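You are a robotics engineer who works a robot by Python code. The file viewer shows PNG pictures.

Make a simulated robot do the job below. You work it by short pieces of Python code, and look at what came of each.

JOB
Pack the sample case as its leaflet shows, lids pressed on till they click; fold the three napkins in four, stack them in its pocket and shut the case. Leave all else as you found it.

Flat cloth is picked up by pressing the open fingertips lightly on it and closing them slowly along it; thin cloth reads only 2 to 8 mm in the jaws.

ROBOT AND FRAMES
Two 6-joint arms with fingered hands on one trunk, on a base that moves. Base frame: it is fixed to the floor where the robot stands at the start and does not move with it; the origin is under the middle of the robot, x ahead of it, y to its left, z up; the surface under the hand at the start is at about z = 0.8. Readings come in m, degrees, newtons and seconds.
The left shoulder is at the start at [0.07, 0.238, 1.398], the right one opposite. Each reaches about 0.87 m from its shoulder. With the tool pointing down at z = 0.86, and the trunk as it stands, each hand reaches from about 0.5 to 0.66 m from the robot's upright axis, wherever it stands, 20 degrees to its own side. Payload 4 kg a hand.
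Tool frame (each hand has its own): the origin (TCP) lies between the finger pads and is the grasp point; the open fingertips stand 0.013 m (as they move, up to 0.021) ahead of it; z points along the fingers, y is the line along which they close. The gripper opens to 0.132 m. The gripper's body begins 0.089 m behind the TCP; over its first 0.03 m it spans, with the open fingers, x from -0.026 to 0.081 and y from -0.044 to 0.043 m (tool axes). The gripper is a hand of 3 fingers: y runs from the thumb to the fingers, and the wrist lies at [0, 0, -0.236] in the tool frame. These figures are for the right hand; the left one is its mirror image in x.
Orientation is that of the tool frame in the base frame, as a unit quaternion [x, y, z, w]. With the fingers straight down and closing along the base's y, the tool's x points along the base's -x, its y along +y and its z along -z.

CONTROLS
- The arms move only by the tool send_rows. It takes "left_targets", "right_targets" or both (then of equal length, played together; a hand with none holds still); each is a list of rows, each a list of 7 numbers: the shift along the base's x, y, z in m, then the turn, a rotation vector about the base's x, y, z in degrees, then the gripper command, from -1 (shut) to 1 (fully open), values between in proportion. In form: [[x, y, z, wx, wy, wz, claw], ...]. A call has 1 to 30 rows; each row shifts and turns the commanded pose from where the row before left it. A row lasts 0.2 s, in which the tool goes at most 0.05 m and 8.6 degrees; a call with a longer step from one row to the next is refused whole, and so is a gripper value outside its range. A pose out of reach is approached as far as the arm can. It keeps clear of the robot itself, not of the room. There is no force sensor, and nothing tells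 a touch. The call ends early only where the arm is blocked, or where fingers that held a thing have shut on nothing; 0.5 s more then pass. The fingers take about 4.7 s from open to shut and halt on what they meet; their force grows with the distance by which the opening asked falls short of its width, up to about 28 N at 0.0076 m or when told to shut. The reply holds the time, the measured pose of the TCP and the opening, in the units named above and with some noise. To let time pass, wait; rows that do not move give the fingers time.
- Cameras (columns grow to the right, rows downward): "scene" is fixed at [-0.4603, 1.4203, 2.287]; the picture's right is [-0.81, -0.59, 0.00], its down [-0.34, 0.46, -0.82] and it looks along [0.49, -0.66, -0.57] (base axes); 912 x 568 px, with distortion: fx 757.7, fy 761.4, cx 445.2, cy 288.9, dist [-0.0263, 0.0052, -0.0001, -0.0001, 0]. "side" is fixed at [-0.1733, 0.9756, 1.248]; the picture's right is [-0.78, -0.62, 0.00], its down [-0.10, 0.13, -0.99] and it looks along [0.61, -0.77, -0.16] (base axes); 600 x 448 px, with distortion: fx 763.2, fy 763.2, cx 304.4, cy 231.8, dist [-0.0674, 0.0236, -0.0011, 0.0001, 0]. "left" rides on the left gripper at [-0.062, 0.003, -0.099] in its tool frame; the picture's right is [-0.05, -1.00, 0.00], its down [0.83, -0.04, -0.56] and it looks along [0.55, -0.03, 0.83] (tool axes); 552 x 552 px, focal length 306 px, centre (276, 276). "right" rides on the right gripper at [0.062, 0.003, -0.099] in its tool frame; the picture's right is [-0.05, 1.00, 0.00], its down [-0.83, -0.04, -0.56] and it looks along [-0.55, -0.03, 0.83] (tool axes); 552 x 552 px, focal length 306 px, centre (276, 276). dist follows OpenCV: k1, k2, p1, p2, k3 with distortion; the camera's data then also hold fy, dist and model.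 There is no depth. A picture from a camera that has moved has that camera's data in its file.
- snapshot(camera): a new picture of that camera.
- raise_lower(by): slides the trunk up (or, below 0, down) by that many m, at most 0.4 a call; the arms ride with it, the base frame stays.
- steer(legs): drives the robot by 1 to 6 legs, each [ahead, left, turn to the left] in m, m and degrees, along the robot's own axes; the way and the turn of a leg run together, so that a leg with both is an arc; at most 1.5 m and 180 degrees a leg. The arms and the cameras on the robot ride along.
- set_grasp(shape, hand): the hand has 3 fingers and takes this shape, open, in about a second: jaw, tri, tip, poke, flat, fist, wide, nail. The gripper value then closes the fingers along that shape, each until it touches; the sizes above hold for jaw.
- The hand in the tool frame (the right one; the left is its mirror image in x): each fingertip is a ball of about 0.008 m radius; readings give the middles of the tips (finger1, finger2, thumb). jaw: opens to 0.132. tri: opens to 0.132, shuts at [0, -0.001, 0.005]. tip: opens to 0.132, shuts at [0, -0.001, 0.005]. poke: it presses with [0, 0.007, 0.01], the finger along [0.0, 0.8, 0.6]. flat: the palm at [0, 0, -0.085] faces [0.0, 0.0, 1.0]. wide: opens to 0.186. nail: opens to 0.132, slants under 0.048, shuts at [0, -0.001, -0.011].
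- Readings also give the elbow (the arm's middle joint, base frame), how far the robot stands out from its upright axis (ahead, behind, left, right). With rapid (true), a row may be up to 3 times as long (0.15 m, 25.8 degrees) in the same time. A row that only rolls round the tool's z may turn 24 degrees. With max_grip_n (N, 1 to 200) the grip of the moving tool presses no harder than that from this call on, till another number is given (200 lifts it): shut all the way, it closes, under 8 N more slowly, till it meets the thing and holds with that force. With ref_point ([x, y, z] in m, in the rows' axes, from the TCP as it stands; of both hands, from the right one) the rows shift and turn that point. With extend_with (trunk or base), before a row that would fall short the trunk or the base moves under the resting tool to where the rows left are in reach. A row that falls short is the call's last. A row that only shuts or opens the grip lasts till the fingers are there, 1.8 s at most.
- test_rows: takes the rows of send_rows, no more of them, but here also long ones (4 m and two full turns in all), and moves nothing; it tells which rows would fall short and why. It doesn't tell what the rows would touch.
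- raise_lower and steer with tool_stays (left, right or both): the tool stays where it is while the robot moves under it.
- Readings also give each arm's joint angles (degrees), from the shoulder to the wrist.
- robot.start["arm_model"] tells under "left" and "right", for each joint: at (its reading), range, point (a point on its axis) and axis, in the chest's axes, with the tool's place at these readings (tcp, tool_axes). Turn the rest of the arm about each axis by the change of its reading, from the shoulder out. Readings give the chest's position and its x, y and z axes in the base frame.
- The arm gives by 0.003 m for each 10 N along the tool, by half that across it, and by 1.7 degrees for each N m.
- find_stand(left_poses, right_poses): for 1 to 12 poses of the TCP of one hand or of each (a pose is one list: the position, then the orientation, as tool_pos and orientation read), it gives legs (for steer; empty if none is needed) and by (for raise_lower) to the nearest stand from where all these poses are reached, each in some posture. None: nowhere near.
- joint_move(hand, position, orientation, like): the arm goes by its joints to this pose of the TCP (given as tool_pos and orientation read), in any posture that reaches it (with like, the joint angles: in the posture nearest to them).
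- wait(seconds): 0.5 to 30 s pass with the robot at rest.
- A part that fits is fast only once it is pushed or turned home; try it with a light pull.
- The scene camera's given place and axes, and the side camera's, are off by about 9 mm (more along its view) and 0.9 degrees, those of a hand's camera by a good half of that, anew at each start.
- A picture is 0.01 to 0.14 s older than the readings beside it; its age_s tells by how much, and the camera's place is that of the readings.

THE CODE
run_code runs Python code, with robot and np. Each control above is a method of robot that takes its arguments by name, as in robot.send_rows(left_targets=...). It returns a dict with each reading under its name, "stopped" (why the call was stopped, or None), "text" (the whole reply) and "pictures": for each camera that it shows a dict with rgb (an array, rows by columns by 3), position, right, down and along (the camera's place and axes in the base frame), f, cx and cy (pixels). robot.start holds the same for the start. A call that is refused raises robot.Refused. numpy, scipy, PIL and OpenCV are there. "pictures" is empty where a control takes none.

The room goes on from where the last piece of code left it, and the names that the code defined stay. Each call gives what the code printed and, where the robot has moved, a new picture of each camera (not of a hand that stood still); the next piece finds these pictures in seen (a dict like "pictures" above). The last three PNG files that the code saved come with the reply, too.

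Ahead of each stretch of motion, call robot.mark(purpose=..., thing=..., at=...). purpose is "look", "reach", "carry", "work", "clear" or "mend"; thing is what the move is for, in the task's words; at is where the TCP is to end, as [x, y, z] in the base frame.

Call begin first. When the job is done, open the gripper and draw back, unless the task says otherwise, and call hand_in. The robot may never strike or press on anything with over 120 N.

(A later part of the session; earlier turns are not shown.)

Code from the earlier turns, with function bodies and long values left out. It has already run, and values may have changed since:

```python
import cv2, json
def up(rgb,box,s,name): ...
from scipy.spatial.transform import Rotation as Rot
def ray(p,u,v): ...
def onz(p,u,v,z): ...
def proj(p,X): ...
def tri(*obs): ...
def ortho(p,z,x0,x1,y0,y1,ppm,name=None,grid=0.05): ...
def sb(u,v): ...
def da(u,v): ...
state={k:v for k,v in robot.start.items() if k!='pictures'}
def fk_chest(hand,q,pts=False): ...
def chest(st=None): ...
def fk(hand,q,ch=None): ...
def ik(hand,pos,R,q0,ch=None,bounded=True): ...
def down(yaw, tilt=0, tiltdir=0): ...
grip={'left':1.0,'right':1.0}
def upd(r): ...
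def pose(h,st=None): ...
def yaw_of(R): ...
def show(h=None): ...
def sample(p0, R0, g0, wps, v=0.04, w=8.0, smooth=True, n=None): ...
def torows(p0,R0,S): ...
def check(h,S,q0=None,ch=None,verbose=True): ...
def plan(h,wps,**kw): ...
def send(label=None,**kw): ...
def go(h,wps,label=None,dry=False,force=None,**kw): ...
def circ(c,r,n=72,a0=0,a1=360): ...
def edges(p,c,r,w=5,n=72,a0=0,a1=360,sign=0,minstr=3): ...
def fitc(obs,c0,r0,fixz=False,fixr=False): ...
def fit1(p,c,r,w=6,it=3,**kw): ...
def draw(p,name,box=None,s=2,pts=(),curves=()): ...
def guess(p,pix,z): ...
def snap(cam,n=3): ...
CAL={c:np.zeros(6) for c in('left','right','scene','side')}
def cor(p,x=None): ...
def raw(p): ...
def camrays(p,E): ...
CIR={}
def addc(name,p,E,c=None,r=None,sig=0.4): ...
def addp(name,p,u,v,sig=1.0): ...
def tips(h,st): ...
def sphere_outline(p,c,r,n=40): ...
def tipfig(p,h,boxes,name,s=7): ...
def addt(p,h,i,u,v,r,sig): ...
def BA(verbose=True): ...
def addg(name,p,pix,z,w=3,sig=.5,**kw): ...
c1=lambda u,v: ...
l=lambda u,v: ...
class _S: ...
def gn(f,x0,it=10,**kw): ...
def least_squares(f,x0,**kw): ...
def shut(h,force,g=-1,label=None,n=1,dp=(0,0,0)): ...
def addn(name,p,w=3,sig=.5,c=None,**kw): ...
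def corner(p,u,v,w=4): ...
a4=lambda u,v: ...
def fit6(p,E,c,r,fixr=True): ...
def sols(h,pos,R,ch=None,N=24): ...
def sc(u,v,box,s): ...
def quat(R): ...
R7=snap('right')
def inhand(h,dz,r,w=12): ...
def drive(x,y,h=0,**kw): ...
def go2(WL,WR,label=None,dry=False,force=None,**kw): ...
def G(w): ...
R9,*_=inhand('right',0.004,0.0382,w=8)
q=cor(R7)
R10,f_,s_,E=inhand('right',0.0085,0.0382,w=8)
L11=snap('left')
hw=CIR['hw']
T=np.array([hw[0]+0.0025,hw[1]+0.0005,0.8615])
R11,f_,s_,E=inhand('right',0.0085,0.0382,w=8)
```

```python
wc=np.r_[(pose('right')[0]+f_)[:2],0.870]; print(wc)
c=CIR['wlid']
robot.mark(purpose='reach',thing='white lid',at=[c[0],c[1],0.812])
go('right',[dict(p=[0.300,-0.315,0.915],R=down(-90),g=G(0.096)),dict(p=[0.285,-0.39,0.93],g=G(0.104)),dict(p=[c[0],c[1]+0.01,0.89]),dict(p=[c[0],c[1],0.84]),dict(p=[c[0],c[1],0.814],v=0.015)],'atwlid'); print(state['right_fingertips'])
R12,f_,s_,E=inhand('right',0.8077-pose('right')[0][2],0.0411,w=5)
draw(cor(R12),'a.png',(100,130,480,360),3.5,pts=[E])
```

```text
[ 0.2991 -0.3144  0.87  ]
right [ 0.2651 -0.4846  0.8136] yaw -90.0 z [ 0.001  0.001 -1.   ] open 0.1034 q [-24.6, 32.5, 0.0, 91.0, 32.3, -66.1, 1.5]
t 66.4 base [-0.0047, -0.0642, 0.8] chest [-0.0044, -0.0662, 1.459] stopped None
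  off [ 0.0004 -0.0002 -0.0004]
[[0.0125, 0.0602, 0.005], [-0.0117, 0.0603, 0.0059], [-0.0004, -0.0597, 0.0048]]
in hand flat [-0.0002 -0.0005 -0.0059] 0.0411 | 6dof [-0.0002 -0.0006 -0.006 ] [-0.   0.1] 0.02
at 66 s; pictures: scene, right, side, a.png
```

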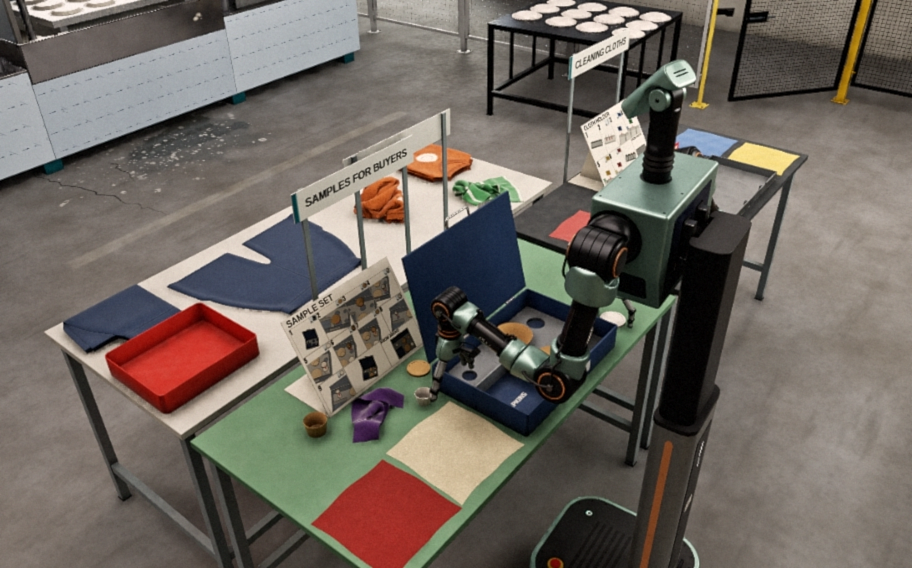

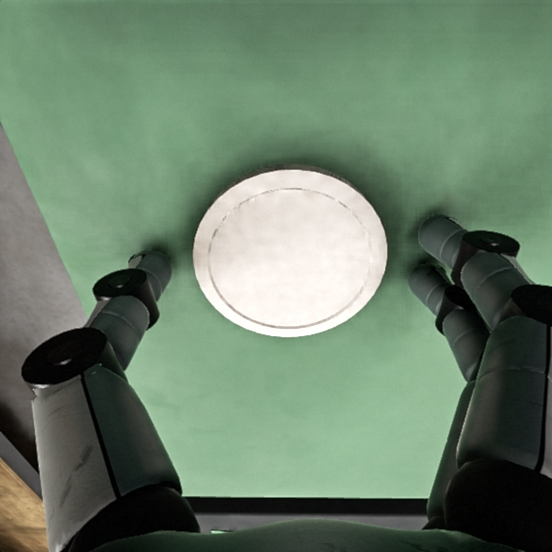

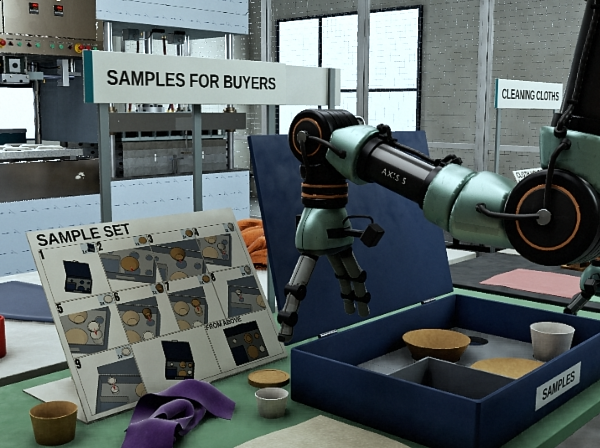

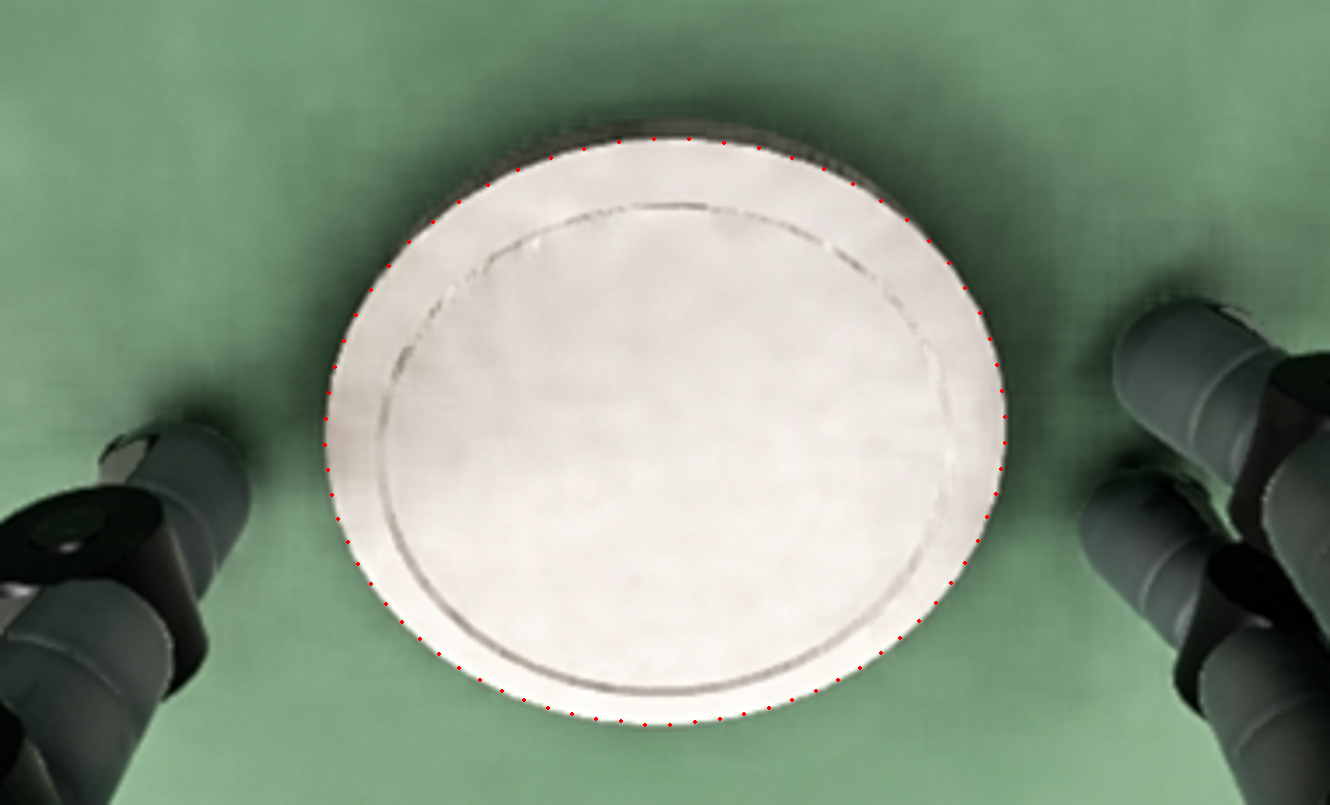

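```python
send('x',right_targets=[[0,-0.0003,-0.0015,0,0,0,G(0.098)],[0,0,-0.0012,0,0,0,G(0.092)]]); show('right'); print(state['right_fingertips'])
send('x',right_targets=[[0,0,0,0,0,0,G(0.073)]],max_grip_n=8); show('right'); print(state['right_fingertips'])
R13,f_,s_,E=inhand('right',0.8077-pose('right')[0][2],0.0411,w=5)
```

```text
right [ 0.2651 -0.4842  0.814 ] yaw -90.0 z [ 0.003  0.    -1.   ] open 0.0983 q [-24.5, 32.4, 0.0, 90.8, 32.2, -66.1, 1.4]
t 67.2 base [-0.0047, -0.0642, 0.8] chest [-0.0053, -0.0647, 1.4591] stopped None
[[0.0117, 0.0546, 0.0064], [-0.0124, 0.0565, 0.0061], [0.0004, -0.0542, 0.0048]]
right [ 0.2659 -0.4842  0.8138] yaw -90.0 z [ 0.006  0.    -1.   ] open 0.0833 q [-24.5, 32.5, 0.0, 90.9, 32.3, -65.9, 1.4]
t 67.9 base [-0.0047, -0.0642, 0.8] chest [-0.0049, -0.065, 1.4589] stopped None
[[0.0119, 0.0492, 0.0051], [-0.0121, 0.0493, 0.0047], [-0.0006, -0.0473, 0.004]]
in hand flat [ 0.0023 -0.0009 -0.0061] 0.0411 | 6dof [ 0.0023 -0.001  -0.0063] [0.  0.1] 0.03
at 68 s; pictures: scene, right, side
```

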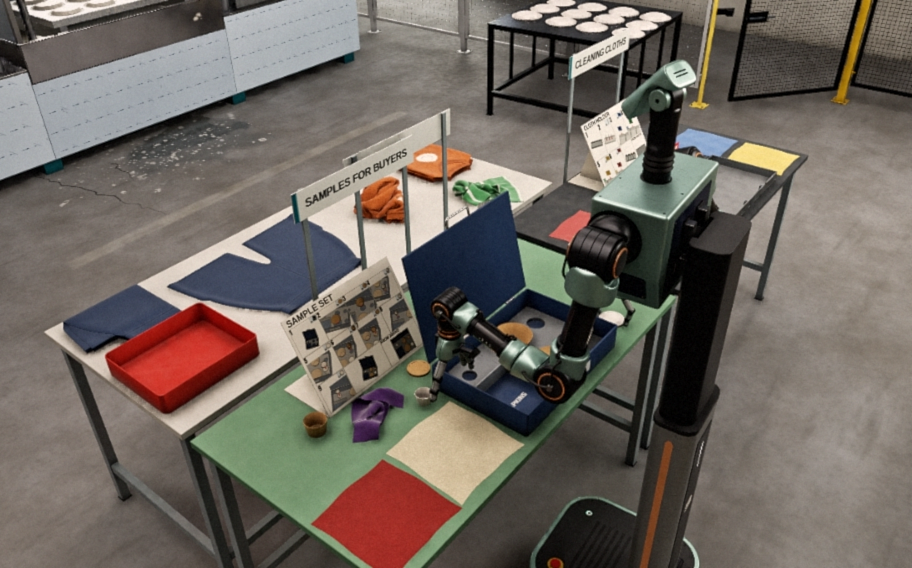

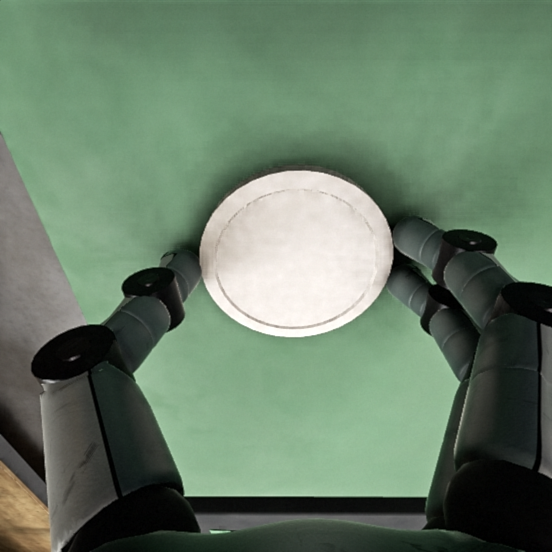

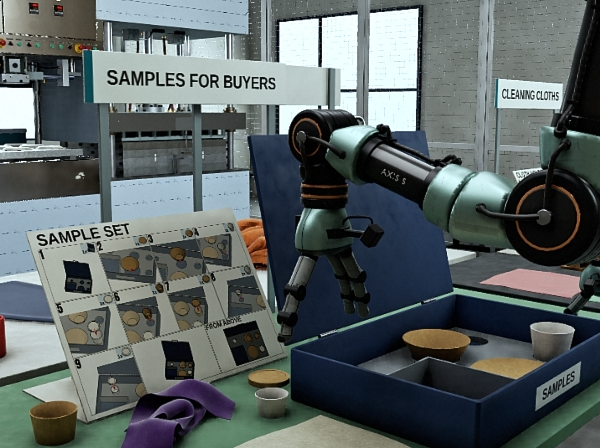

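```python
robot.mark(purpose='carry',thing='white lid',at=[wc[0],wc[1],0.879])
go('right',[dict(p=[0.2659,-0.4842,0.83],R=down(-90),v=0.008),dict(p=[0.27,-0.48,0.85],v=0.02)],'wlid up'); print(state['right_fingertips'])
R14,f_,s_,E=inhand('right',-0.006,0.0411,w=6)
```

```text
right [ 0.2685 -0.4805  0.8472] yaw -90.0 z [-0.006 -0.003 -1.   ] open 0.0734 q [-27.0, 36.4, 0.0, 98.5, 34.0, -70.2, 6.4]
t 69.3 base [-0.0047, -0.0642, 0.8] chest [-0.0042, -0.0662, 1.4589] stopped None
  off [-0.0015 -0.0005 -0.0028]
[[0.0121, 0.0446, 0.0045], [-0.0123, 0.0461, 0.0047], [-0.0001, -0.0442, 0.0042]]
in hand flat [ 0.0001 -0.0016 -0.006 ] 0.041 | 6dof [ 0.0002 -0.0028 -0.0097] [-0.9  4. ] 0.26
at 69 s; pictures: scene, right, side
```

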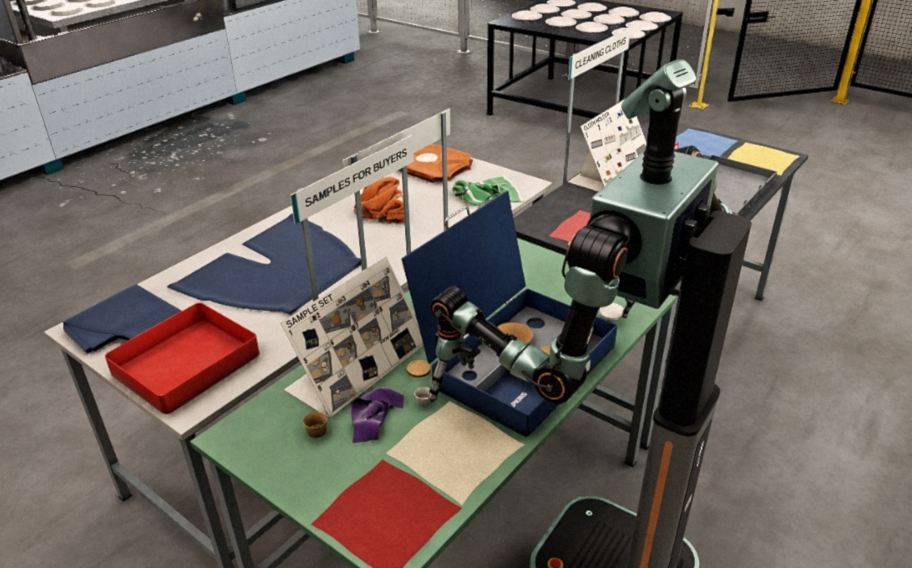

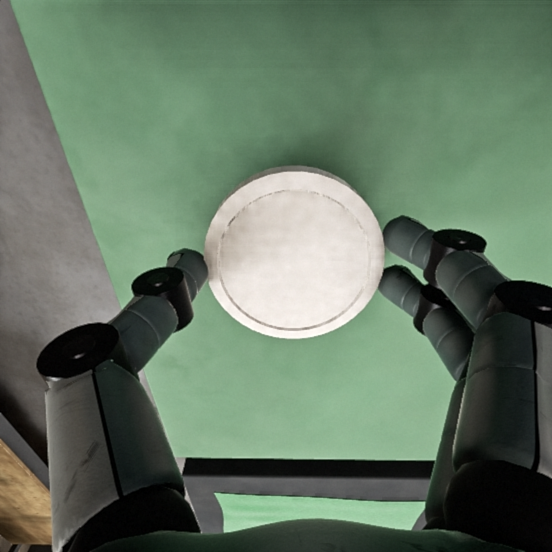

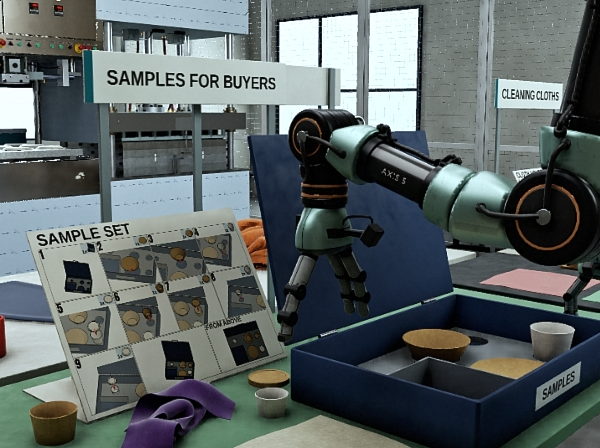

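```python
cmd={'left':None,'right':None}
_send=send
def send(label=None,**kw):
    st={h:(cmd[h] or pose(h)) for h in('left','right')}
    r=_send(label,**kw)
    for h in('left','right'):
        if h+'_targets' in kw:
            p,R=st[h]
            for row in kw[h+'_targets']: p=p+np.array(row[:3]); R=Rot.from_rotvec(np.radians(row[3:6])).as_matrix()@R
            cmd[h]=None if r['stopped'] else (p,R)
    return r
def free(*hs):
    for h in hs or('left','right'): cmd[h]=None
def plan(h,wps,**kw):
    p,R=cmd[h] or pose(h); S=sample(p,R,grip[h],wps,**kw); return S,torows(p,R,S)
_drive=drive
def drive(*a,**k): free(); return _drive(*a,**k)
def trunk(by,**k): free(); r=upd(robot.raise_lower(by=by,**k)); show(); return r
def ell(p,E,z):
    X=np.array([onz(p,*u,z) for u in E]); (x,y),(a,b),ang=cv2.fitEllipse((X[:,:2]*1000).astype(np.float32)); return np.array([x/1000,y/1000,z]),round(a,1),round(b,1),round(ang)
go('right',[dict(p=[0.272,-0.465,0.91],R=down(-90)),dict(p=[0.285,-0.41,0.925]),dict(p=[wc[0],wc[1]-0.012,0.92]),dict(p=[wc[0],wc[1]+0.001,0.895],v=0.02)],'wlid over'); print(state['right_fingertips'])
R15,f_,s_,E=inhand('right',-0.006,0.0411,w=6); p=pose('right')[0]; e_=ell(cor(R15),E,p[2]-0.006); print(e_,e_[0]-p)
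draw(cor(R15),'a.png',(150,130,430,360),4.5,pts=[E],curves=[circ(wc,0.0382)])
D5=snap('side',4); draw(cor(D5),'b.png',(490,270,600,380),9,curves=[circ(wc,0.0382)])
```

```text
right [ 0.2992 -0.3135  0.895 ] yaw -90.2 z [ 0.  0. -1.] open 0.0748 q [-20.9, 3.8, 0.0, 113.1, 3.6, -92.2, 2.4]
t 71.4 base [-0.0047, -0.0642, 0.8] chest [-0.0043, -0.0654, 1.4589] stopped None
  off [ 0.0001 -0.0001  0.    ]
[[0.0124, 0.0464, 0.0053], [-0.0118, 0.0468, 0.0052], [0.0, -0.0446, 0.0033]]
in hand flat [ 0.0012 -0.0018 -0.006 ] 0.041 | 6dof [ 0.0012 -0.0026 -0.0088] [-0.7  3.8] 0.05
(array([ 0.3004, -0.3153,  0.889 ]), 80.2, 83.4, 6) [ 0.0012 -0.0018 -0.006 ]
at 71 s; pictures: scene, right, side, a.png, b.png
```

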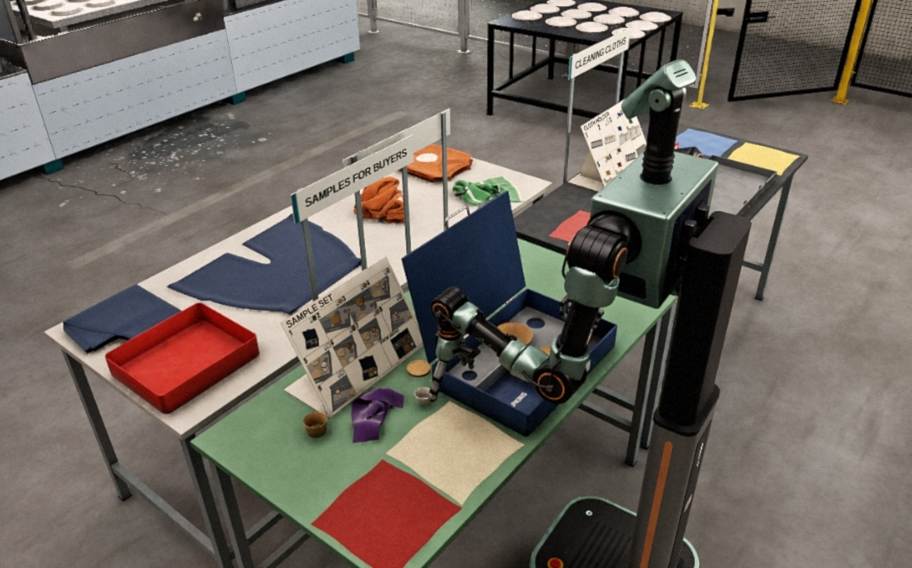

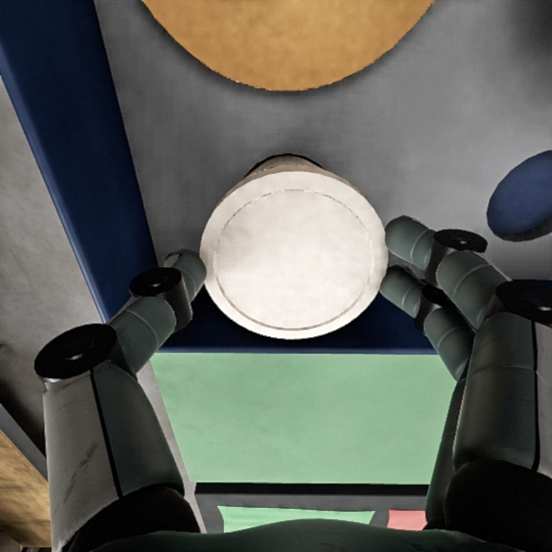

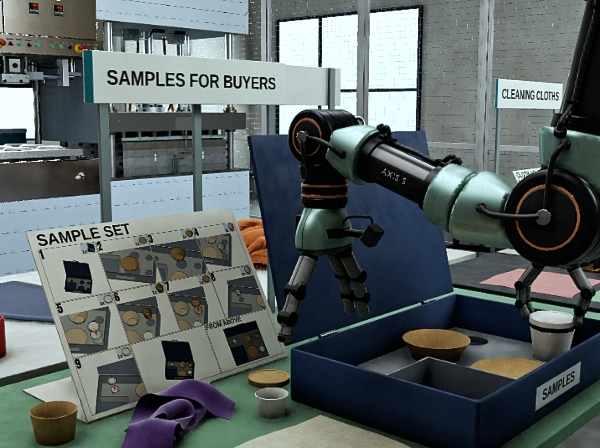

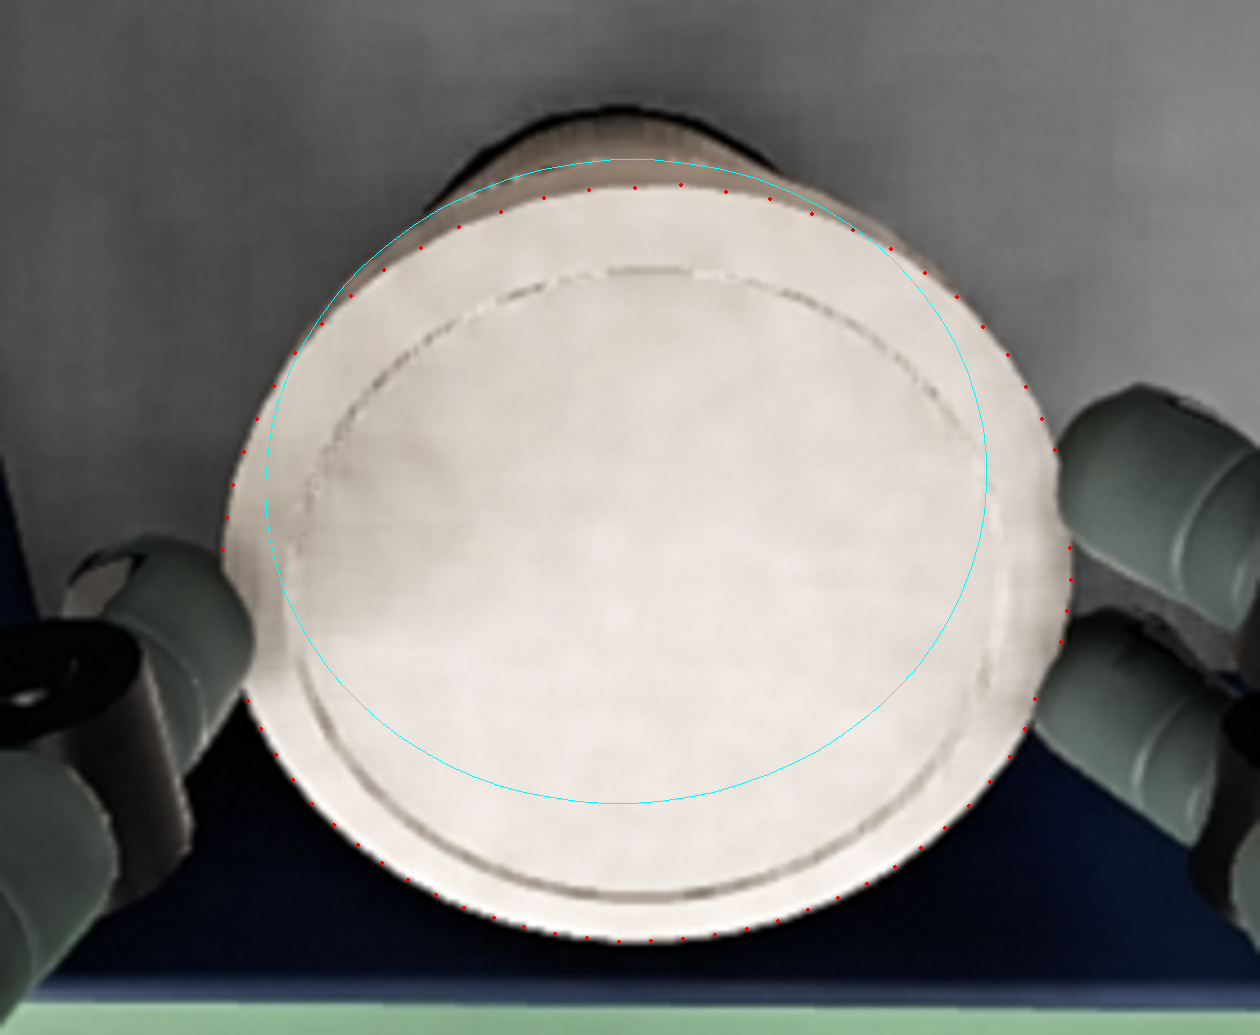

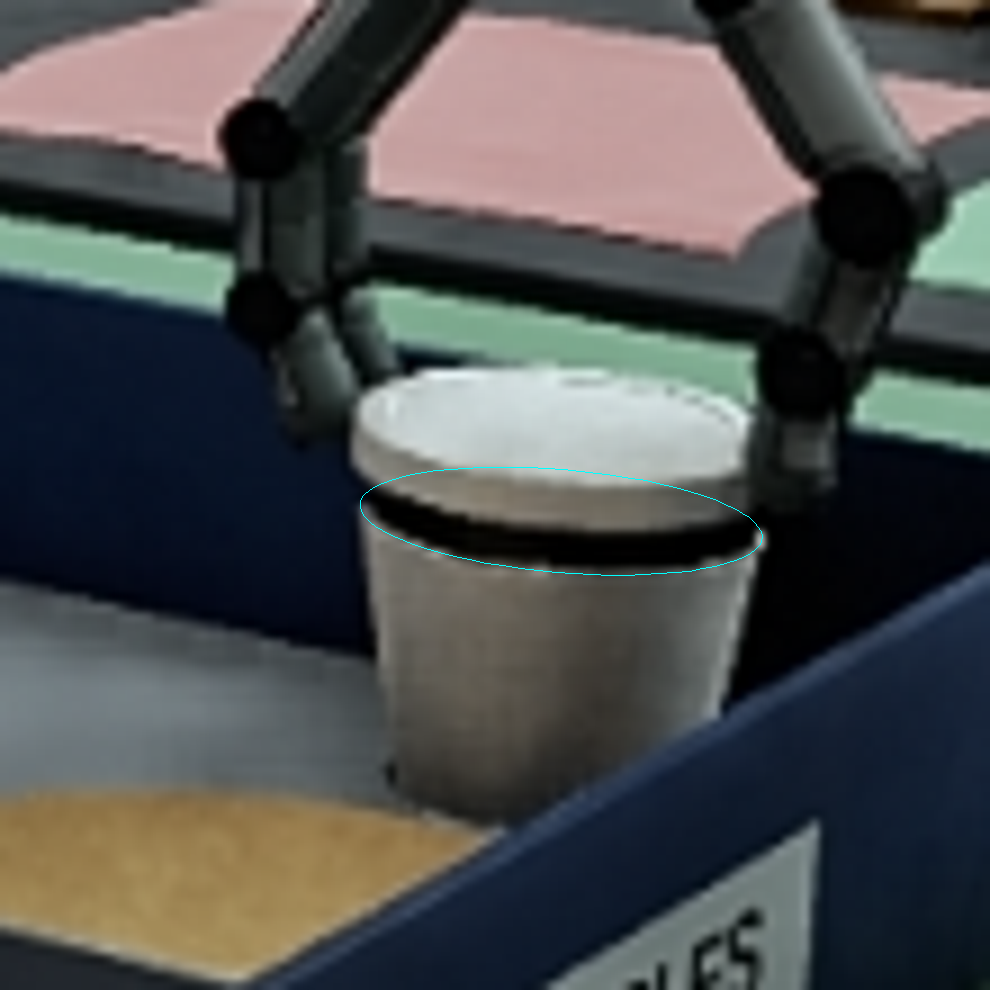

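```python
def level_target(h,off,tilt,goal):
    # off: thing's centre minus TCP (base axes), tilt: its normal's (x,y) lean in degrees; goal: where its centre should be
    p,R=pose(h); n=np.r_[np.radians(tilt),1]; n/=np.linalg.norm(n); ax=np.cross(n,[0,0,1]); Q=Rot.from_rotvec(ax).as_matrix()
    return np.array(goal)-Q@off,Q@R
T,RT=level_target('right',s_,[-0.6,3.5],[wc[0],wc[1]+0.0002,0.8735]); print(T)
free()
go('right',[dict(p=T+[0,0,0.009],R=RT,n=2),dict(p=T,v=0.004)],'wlid on'); print(state['right_fingertips'])
R16,f_,s_,E=inhand('right',-0.008,0.0411,w=6); print('lid at',pose('right')[0]+s_)
draw(cor(R16),'a.png',(150,130,430,360),4.5,pts=[E],curves=[circ(wc,0.0382)])
D5=snap('side',4); draw(cor(D5),'b.png',(490,270,600,380),9,curves=[circ(wc,0.0382)])
```

```text
[ 0.2981 -0.3122  0.8824]
right [ 0.2985 -0.3123  0.8829] yaw -90.0 z [-0.013  0.064 -0.998] open 0.0751 q [-20.5, 6.9, 0.0, 110.3, 10.1, -90.1, 3.2]
t 72.9 base [-0.0047, -0.0642, 0.8] chest [-0.0043, -0.0651, 1.459] stopped None
  off [ 0.0004 -0.0001  0.0005]
[[0.0115, 0.0447, 0.0062], [-0.0118, 0.0468, 0.0052], [0.0003, -0.0463, 0.0034]]
in hand flat [ 0.0009 -0.0017 -0.008 ] 0.0419 | 6dof [ 0.001  -0.0008 -0.0068] [0.4 5.7] 0.08
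lid at [ 0.2995 -0.3131  0.8761]
at 73 s; pictures: scene, right, side, a.png, b.png
```

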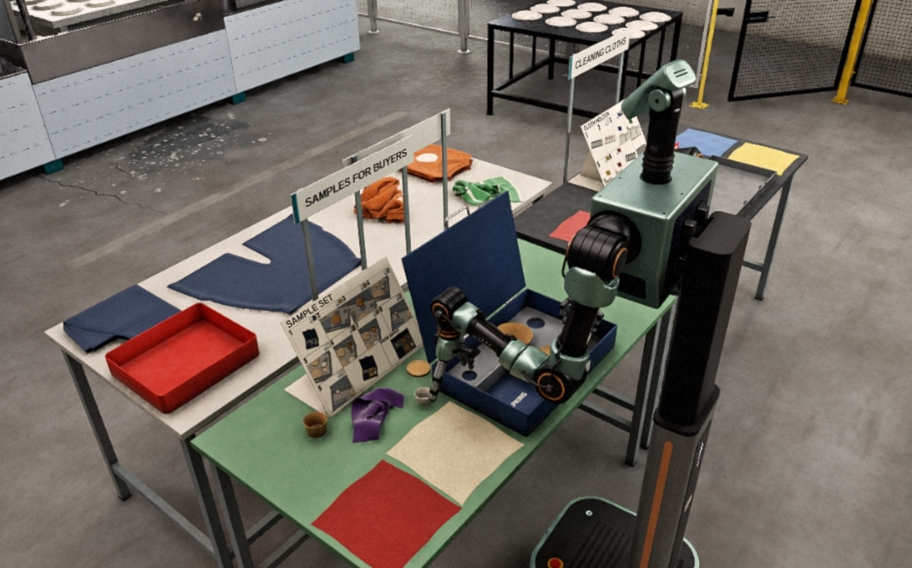

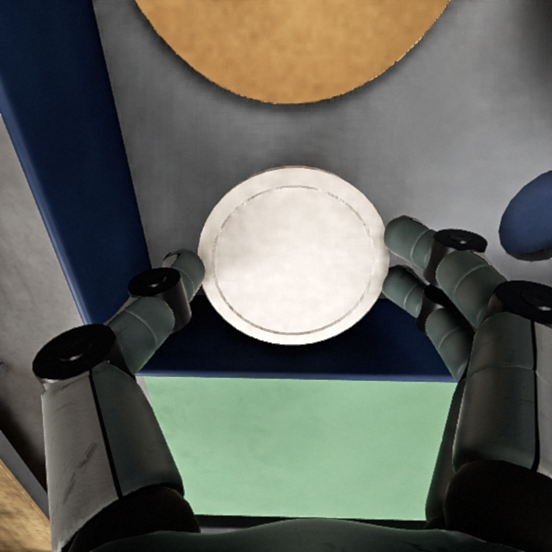

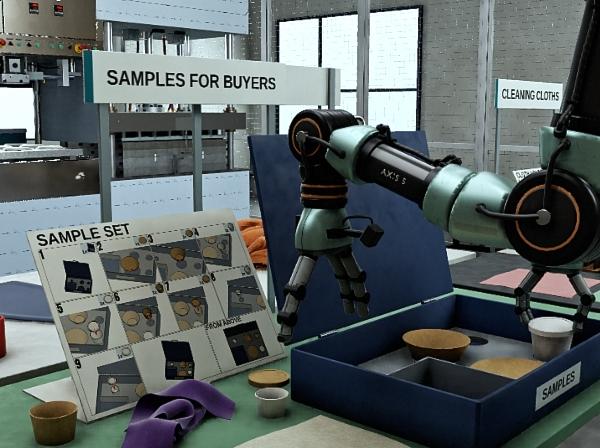

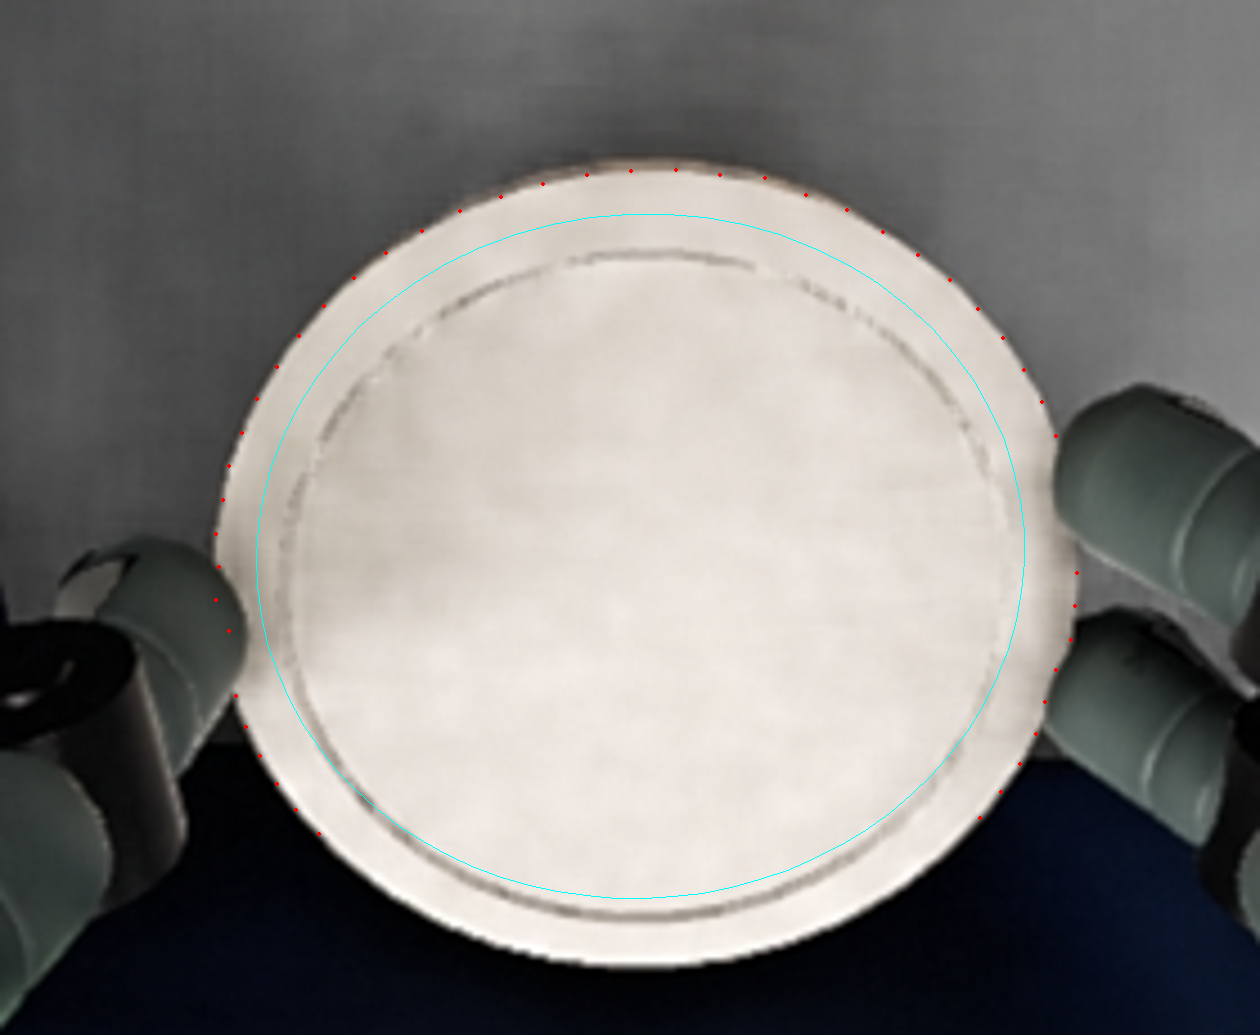

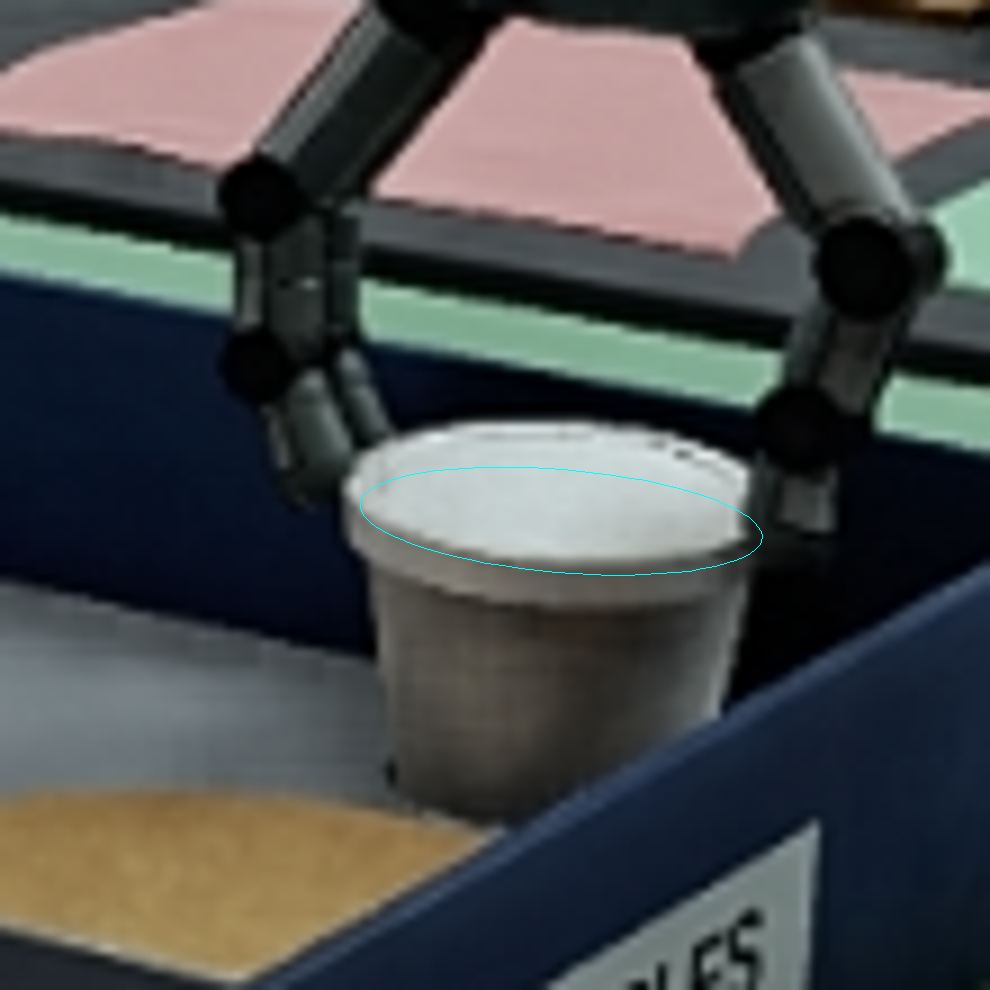

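```python
send('x',right_targets=[[-0.0003,-0.001,0.0003,0,0,0,grip['right']],[-0.0002,-0.0012,0,0,0,0,grip['right']],[0,0,-0.001,0,0,0,grip['right']]]); show('right')
R16,f_,s_,E=inhand('right',-0.007,0.0411,w=6); print('lid at',pose('right')[0]+s_)
D5=snap('side',4); draw(cor(D5),'b.png',(490,270,600,380),9,curves=[circ(wc,0.0382)])
```

```text
right [ 0.2982 -0.314   0.8831] yaw -90.0 z [-0.008  0.062 -0.998] open 0.0751 q [-20.7, 7.4, 0.0, 110.5, 10.5, -89.8, 3.4]
t 73.8 base [-0.0047, -0.0642, 0.8] chest [-0.0043, -0.0649, 1.4589] stopped None
in hand flat [ 0.0009 -0.0018 -0.007 ] 0.042 | 6dof [ 0.001  -0.0007 -0.0066] [0.2 3.5] 0.06
lid at [ 0.2992 -0.3147  0.8765]
at 74 s; pictures: scene, side, b.png
```

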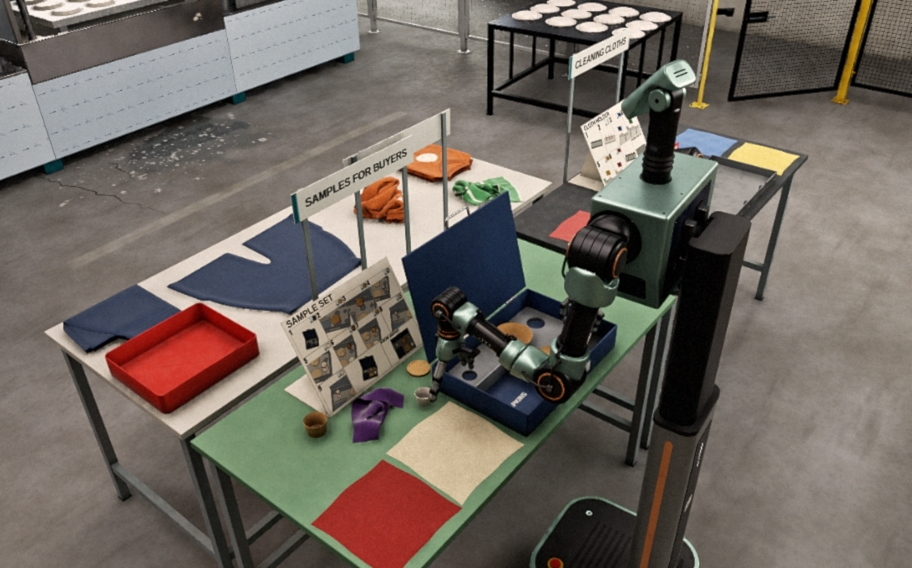

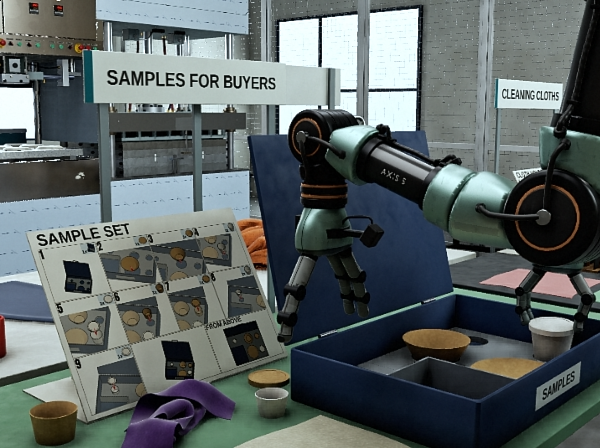

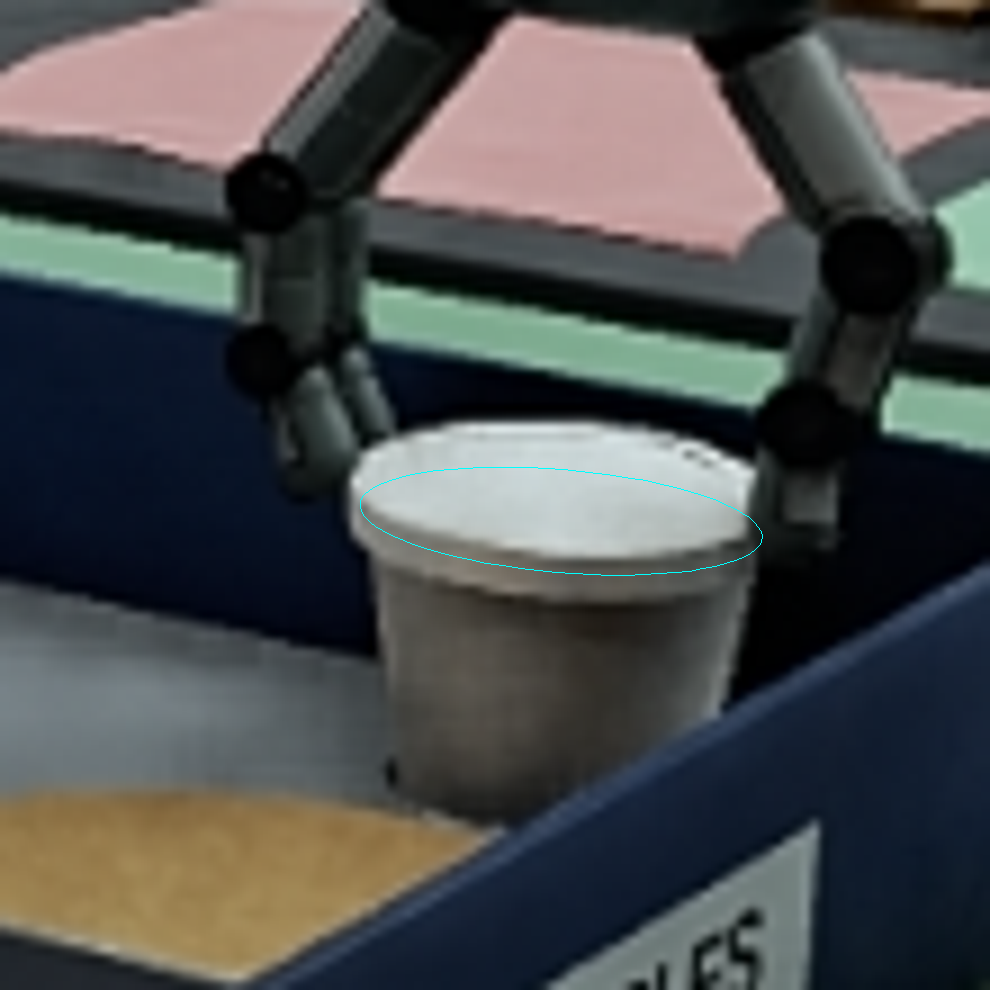

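```python
robot.mark(purpose='work',thing='white lid',at=[wc[0],wc[1],0.884])
send('x',right_targets=[[0,0,0,0,0,0,G(0.092)]])
R17,f_,s_,E=inhand('right',-0.007,0.0411,w=6); print('lid at',pose('right')[0]+s_)
go('right',[dict(p=[0.2985,-0.3142,0.898],R=down(-90),n=2,g=G(0.085)),dict(p=[0.2991,-0.3145,0.897],g=G(0.04),n=5)],'over wlid'); print(state['right_fingertips'])
R17,f_,s_,E=inhand('right',0.8765-pose('right')[0][2],0.0411,w=6); print('lid at',pose('right')[0]+s_)
D5=snap('side',4); draw(cor(D5),'b.png',(490,270,600,380),9,curves=[circ(wc,0.0382)])
```

```text
in hand flat [ 0.0008 -0.0005 -0.007 ] 0.0408 | 6dof [ 0.0008 -0.001  -0.0079] [0.1 0.2] 0.05
lid at [ 0.2981 -0.3157  0.8736]
right [ 0.2989 -0.3149  0.8973] yaw -89.5 z [-0.     0.003 -1.   ] open 0.0401 q [-21.0, 4.5, 0.0, 113.6, 4.4, -92.5, 2.2]
t 79.0 base [-0.0047, -0.0642, 0.8] chest [-0.0041, -0.0653, 1.4589] stopped None
  off [-0.0002 -0.0004  0.0003]
[[0.0119, 0.0274, 0.0058], [-0.0125, 0.0279, 0.0045], [-0.0003, -0.0286, 0.0038]]
in hand flat [-0.0009  0.0009 -0.0208] 0.0402 | 6dof [-0.0008 -0.0006 -0.0236] [-0.2 -0.2] 0.06
lid at [ 0.2981 -0.3155  0.8737]
at 79 s; pictures: scene, right, side, b.png
```

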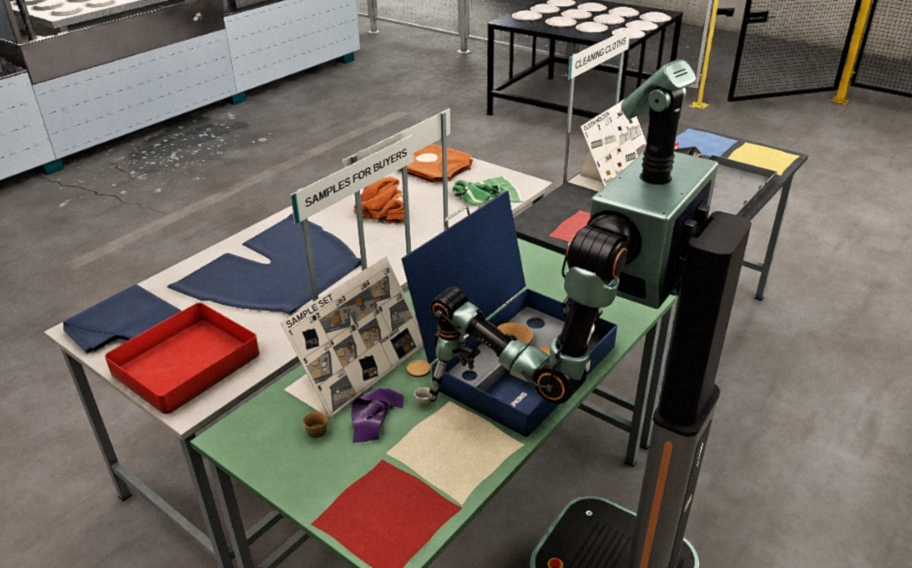

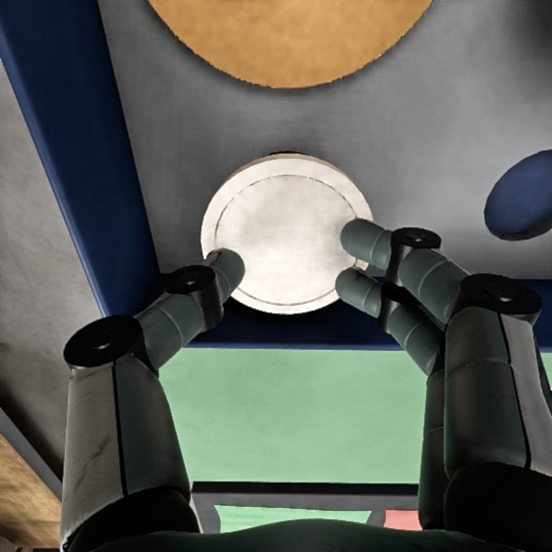

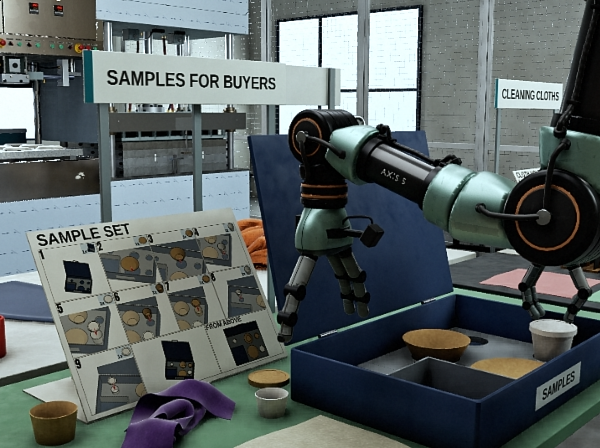

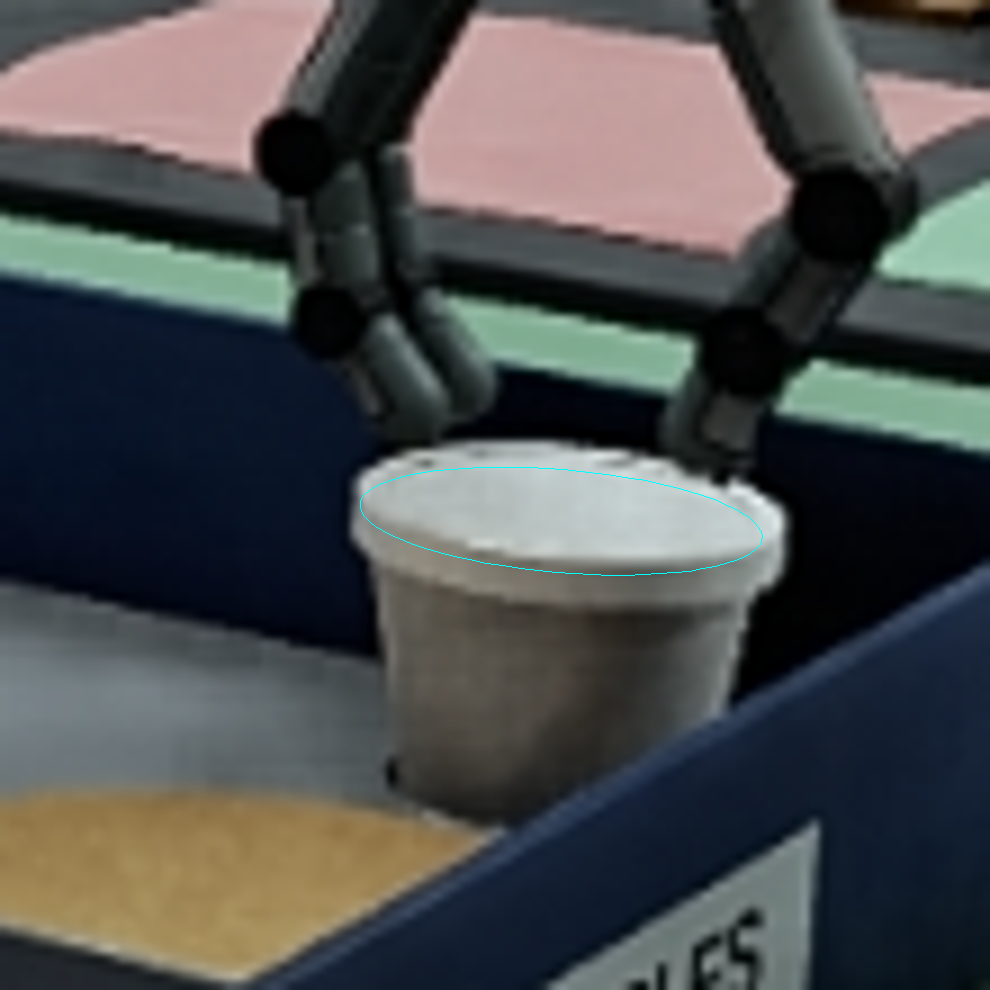

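```python
def lidz(h,z,r,w=4):
    P_=snap(h,4); p,R=pose(h); q=cor(P_); cc,rr,e,E=fit1(q,np.r_[p[:2],z],r,w=w); c6,t6,e6=fit6(q,E,cc,r); print('lid',c6.round(4),t6.round(1),round(e6,2),'flat r',round(rr,4),'tcp z',p[2],'cmd z',cmd[h][0][2].round(4) if cmd[h] else None); return P_
go('right',[dict(p=[0.2982,-0.3152,0.888],R=down(-89.8),v=0.006),dict(p=[0.2982,-0.3152,0.880],v=0.003),dict(n=1)],'press'); print(state['right_fingertips'])
R18=lidz('right',0.872,0.0411)
D6=snap('side',4); draw(cor(D6),'b.png',(490,270,600,380),9,curves=[circ(wc,0.0382)])
```

```text
right [ 0.2993 -0.3149  0.888 ] yaw -89.5 z [ 0.007  0.001 -1.   ] open 0.0411 q [-20.8, 4.4, 0.0, 111.7, 4.2, -90.4, 1.9]
t 80.6 base [-0.0047, -0.0642, 0.8] chest [-0.0062, -0.0641, 1.4591] stopped None
  off [0.0011 0.0003 0.008 ]
[[0.0124, 0.0279, 0.0054], [-0.0125, 0.0279, 0.0045], [0.0, -0.0294, 0.0037]]
lid [ 0.2984 -0.3154  0.872 ] [0.  0.3] 0.07 flat r 0.0412 tcp z 0.888 cmd z 0.88
at 81 s; pictures: scene, right, side, b.png
```

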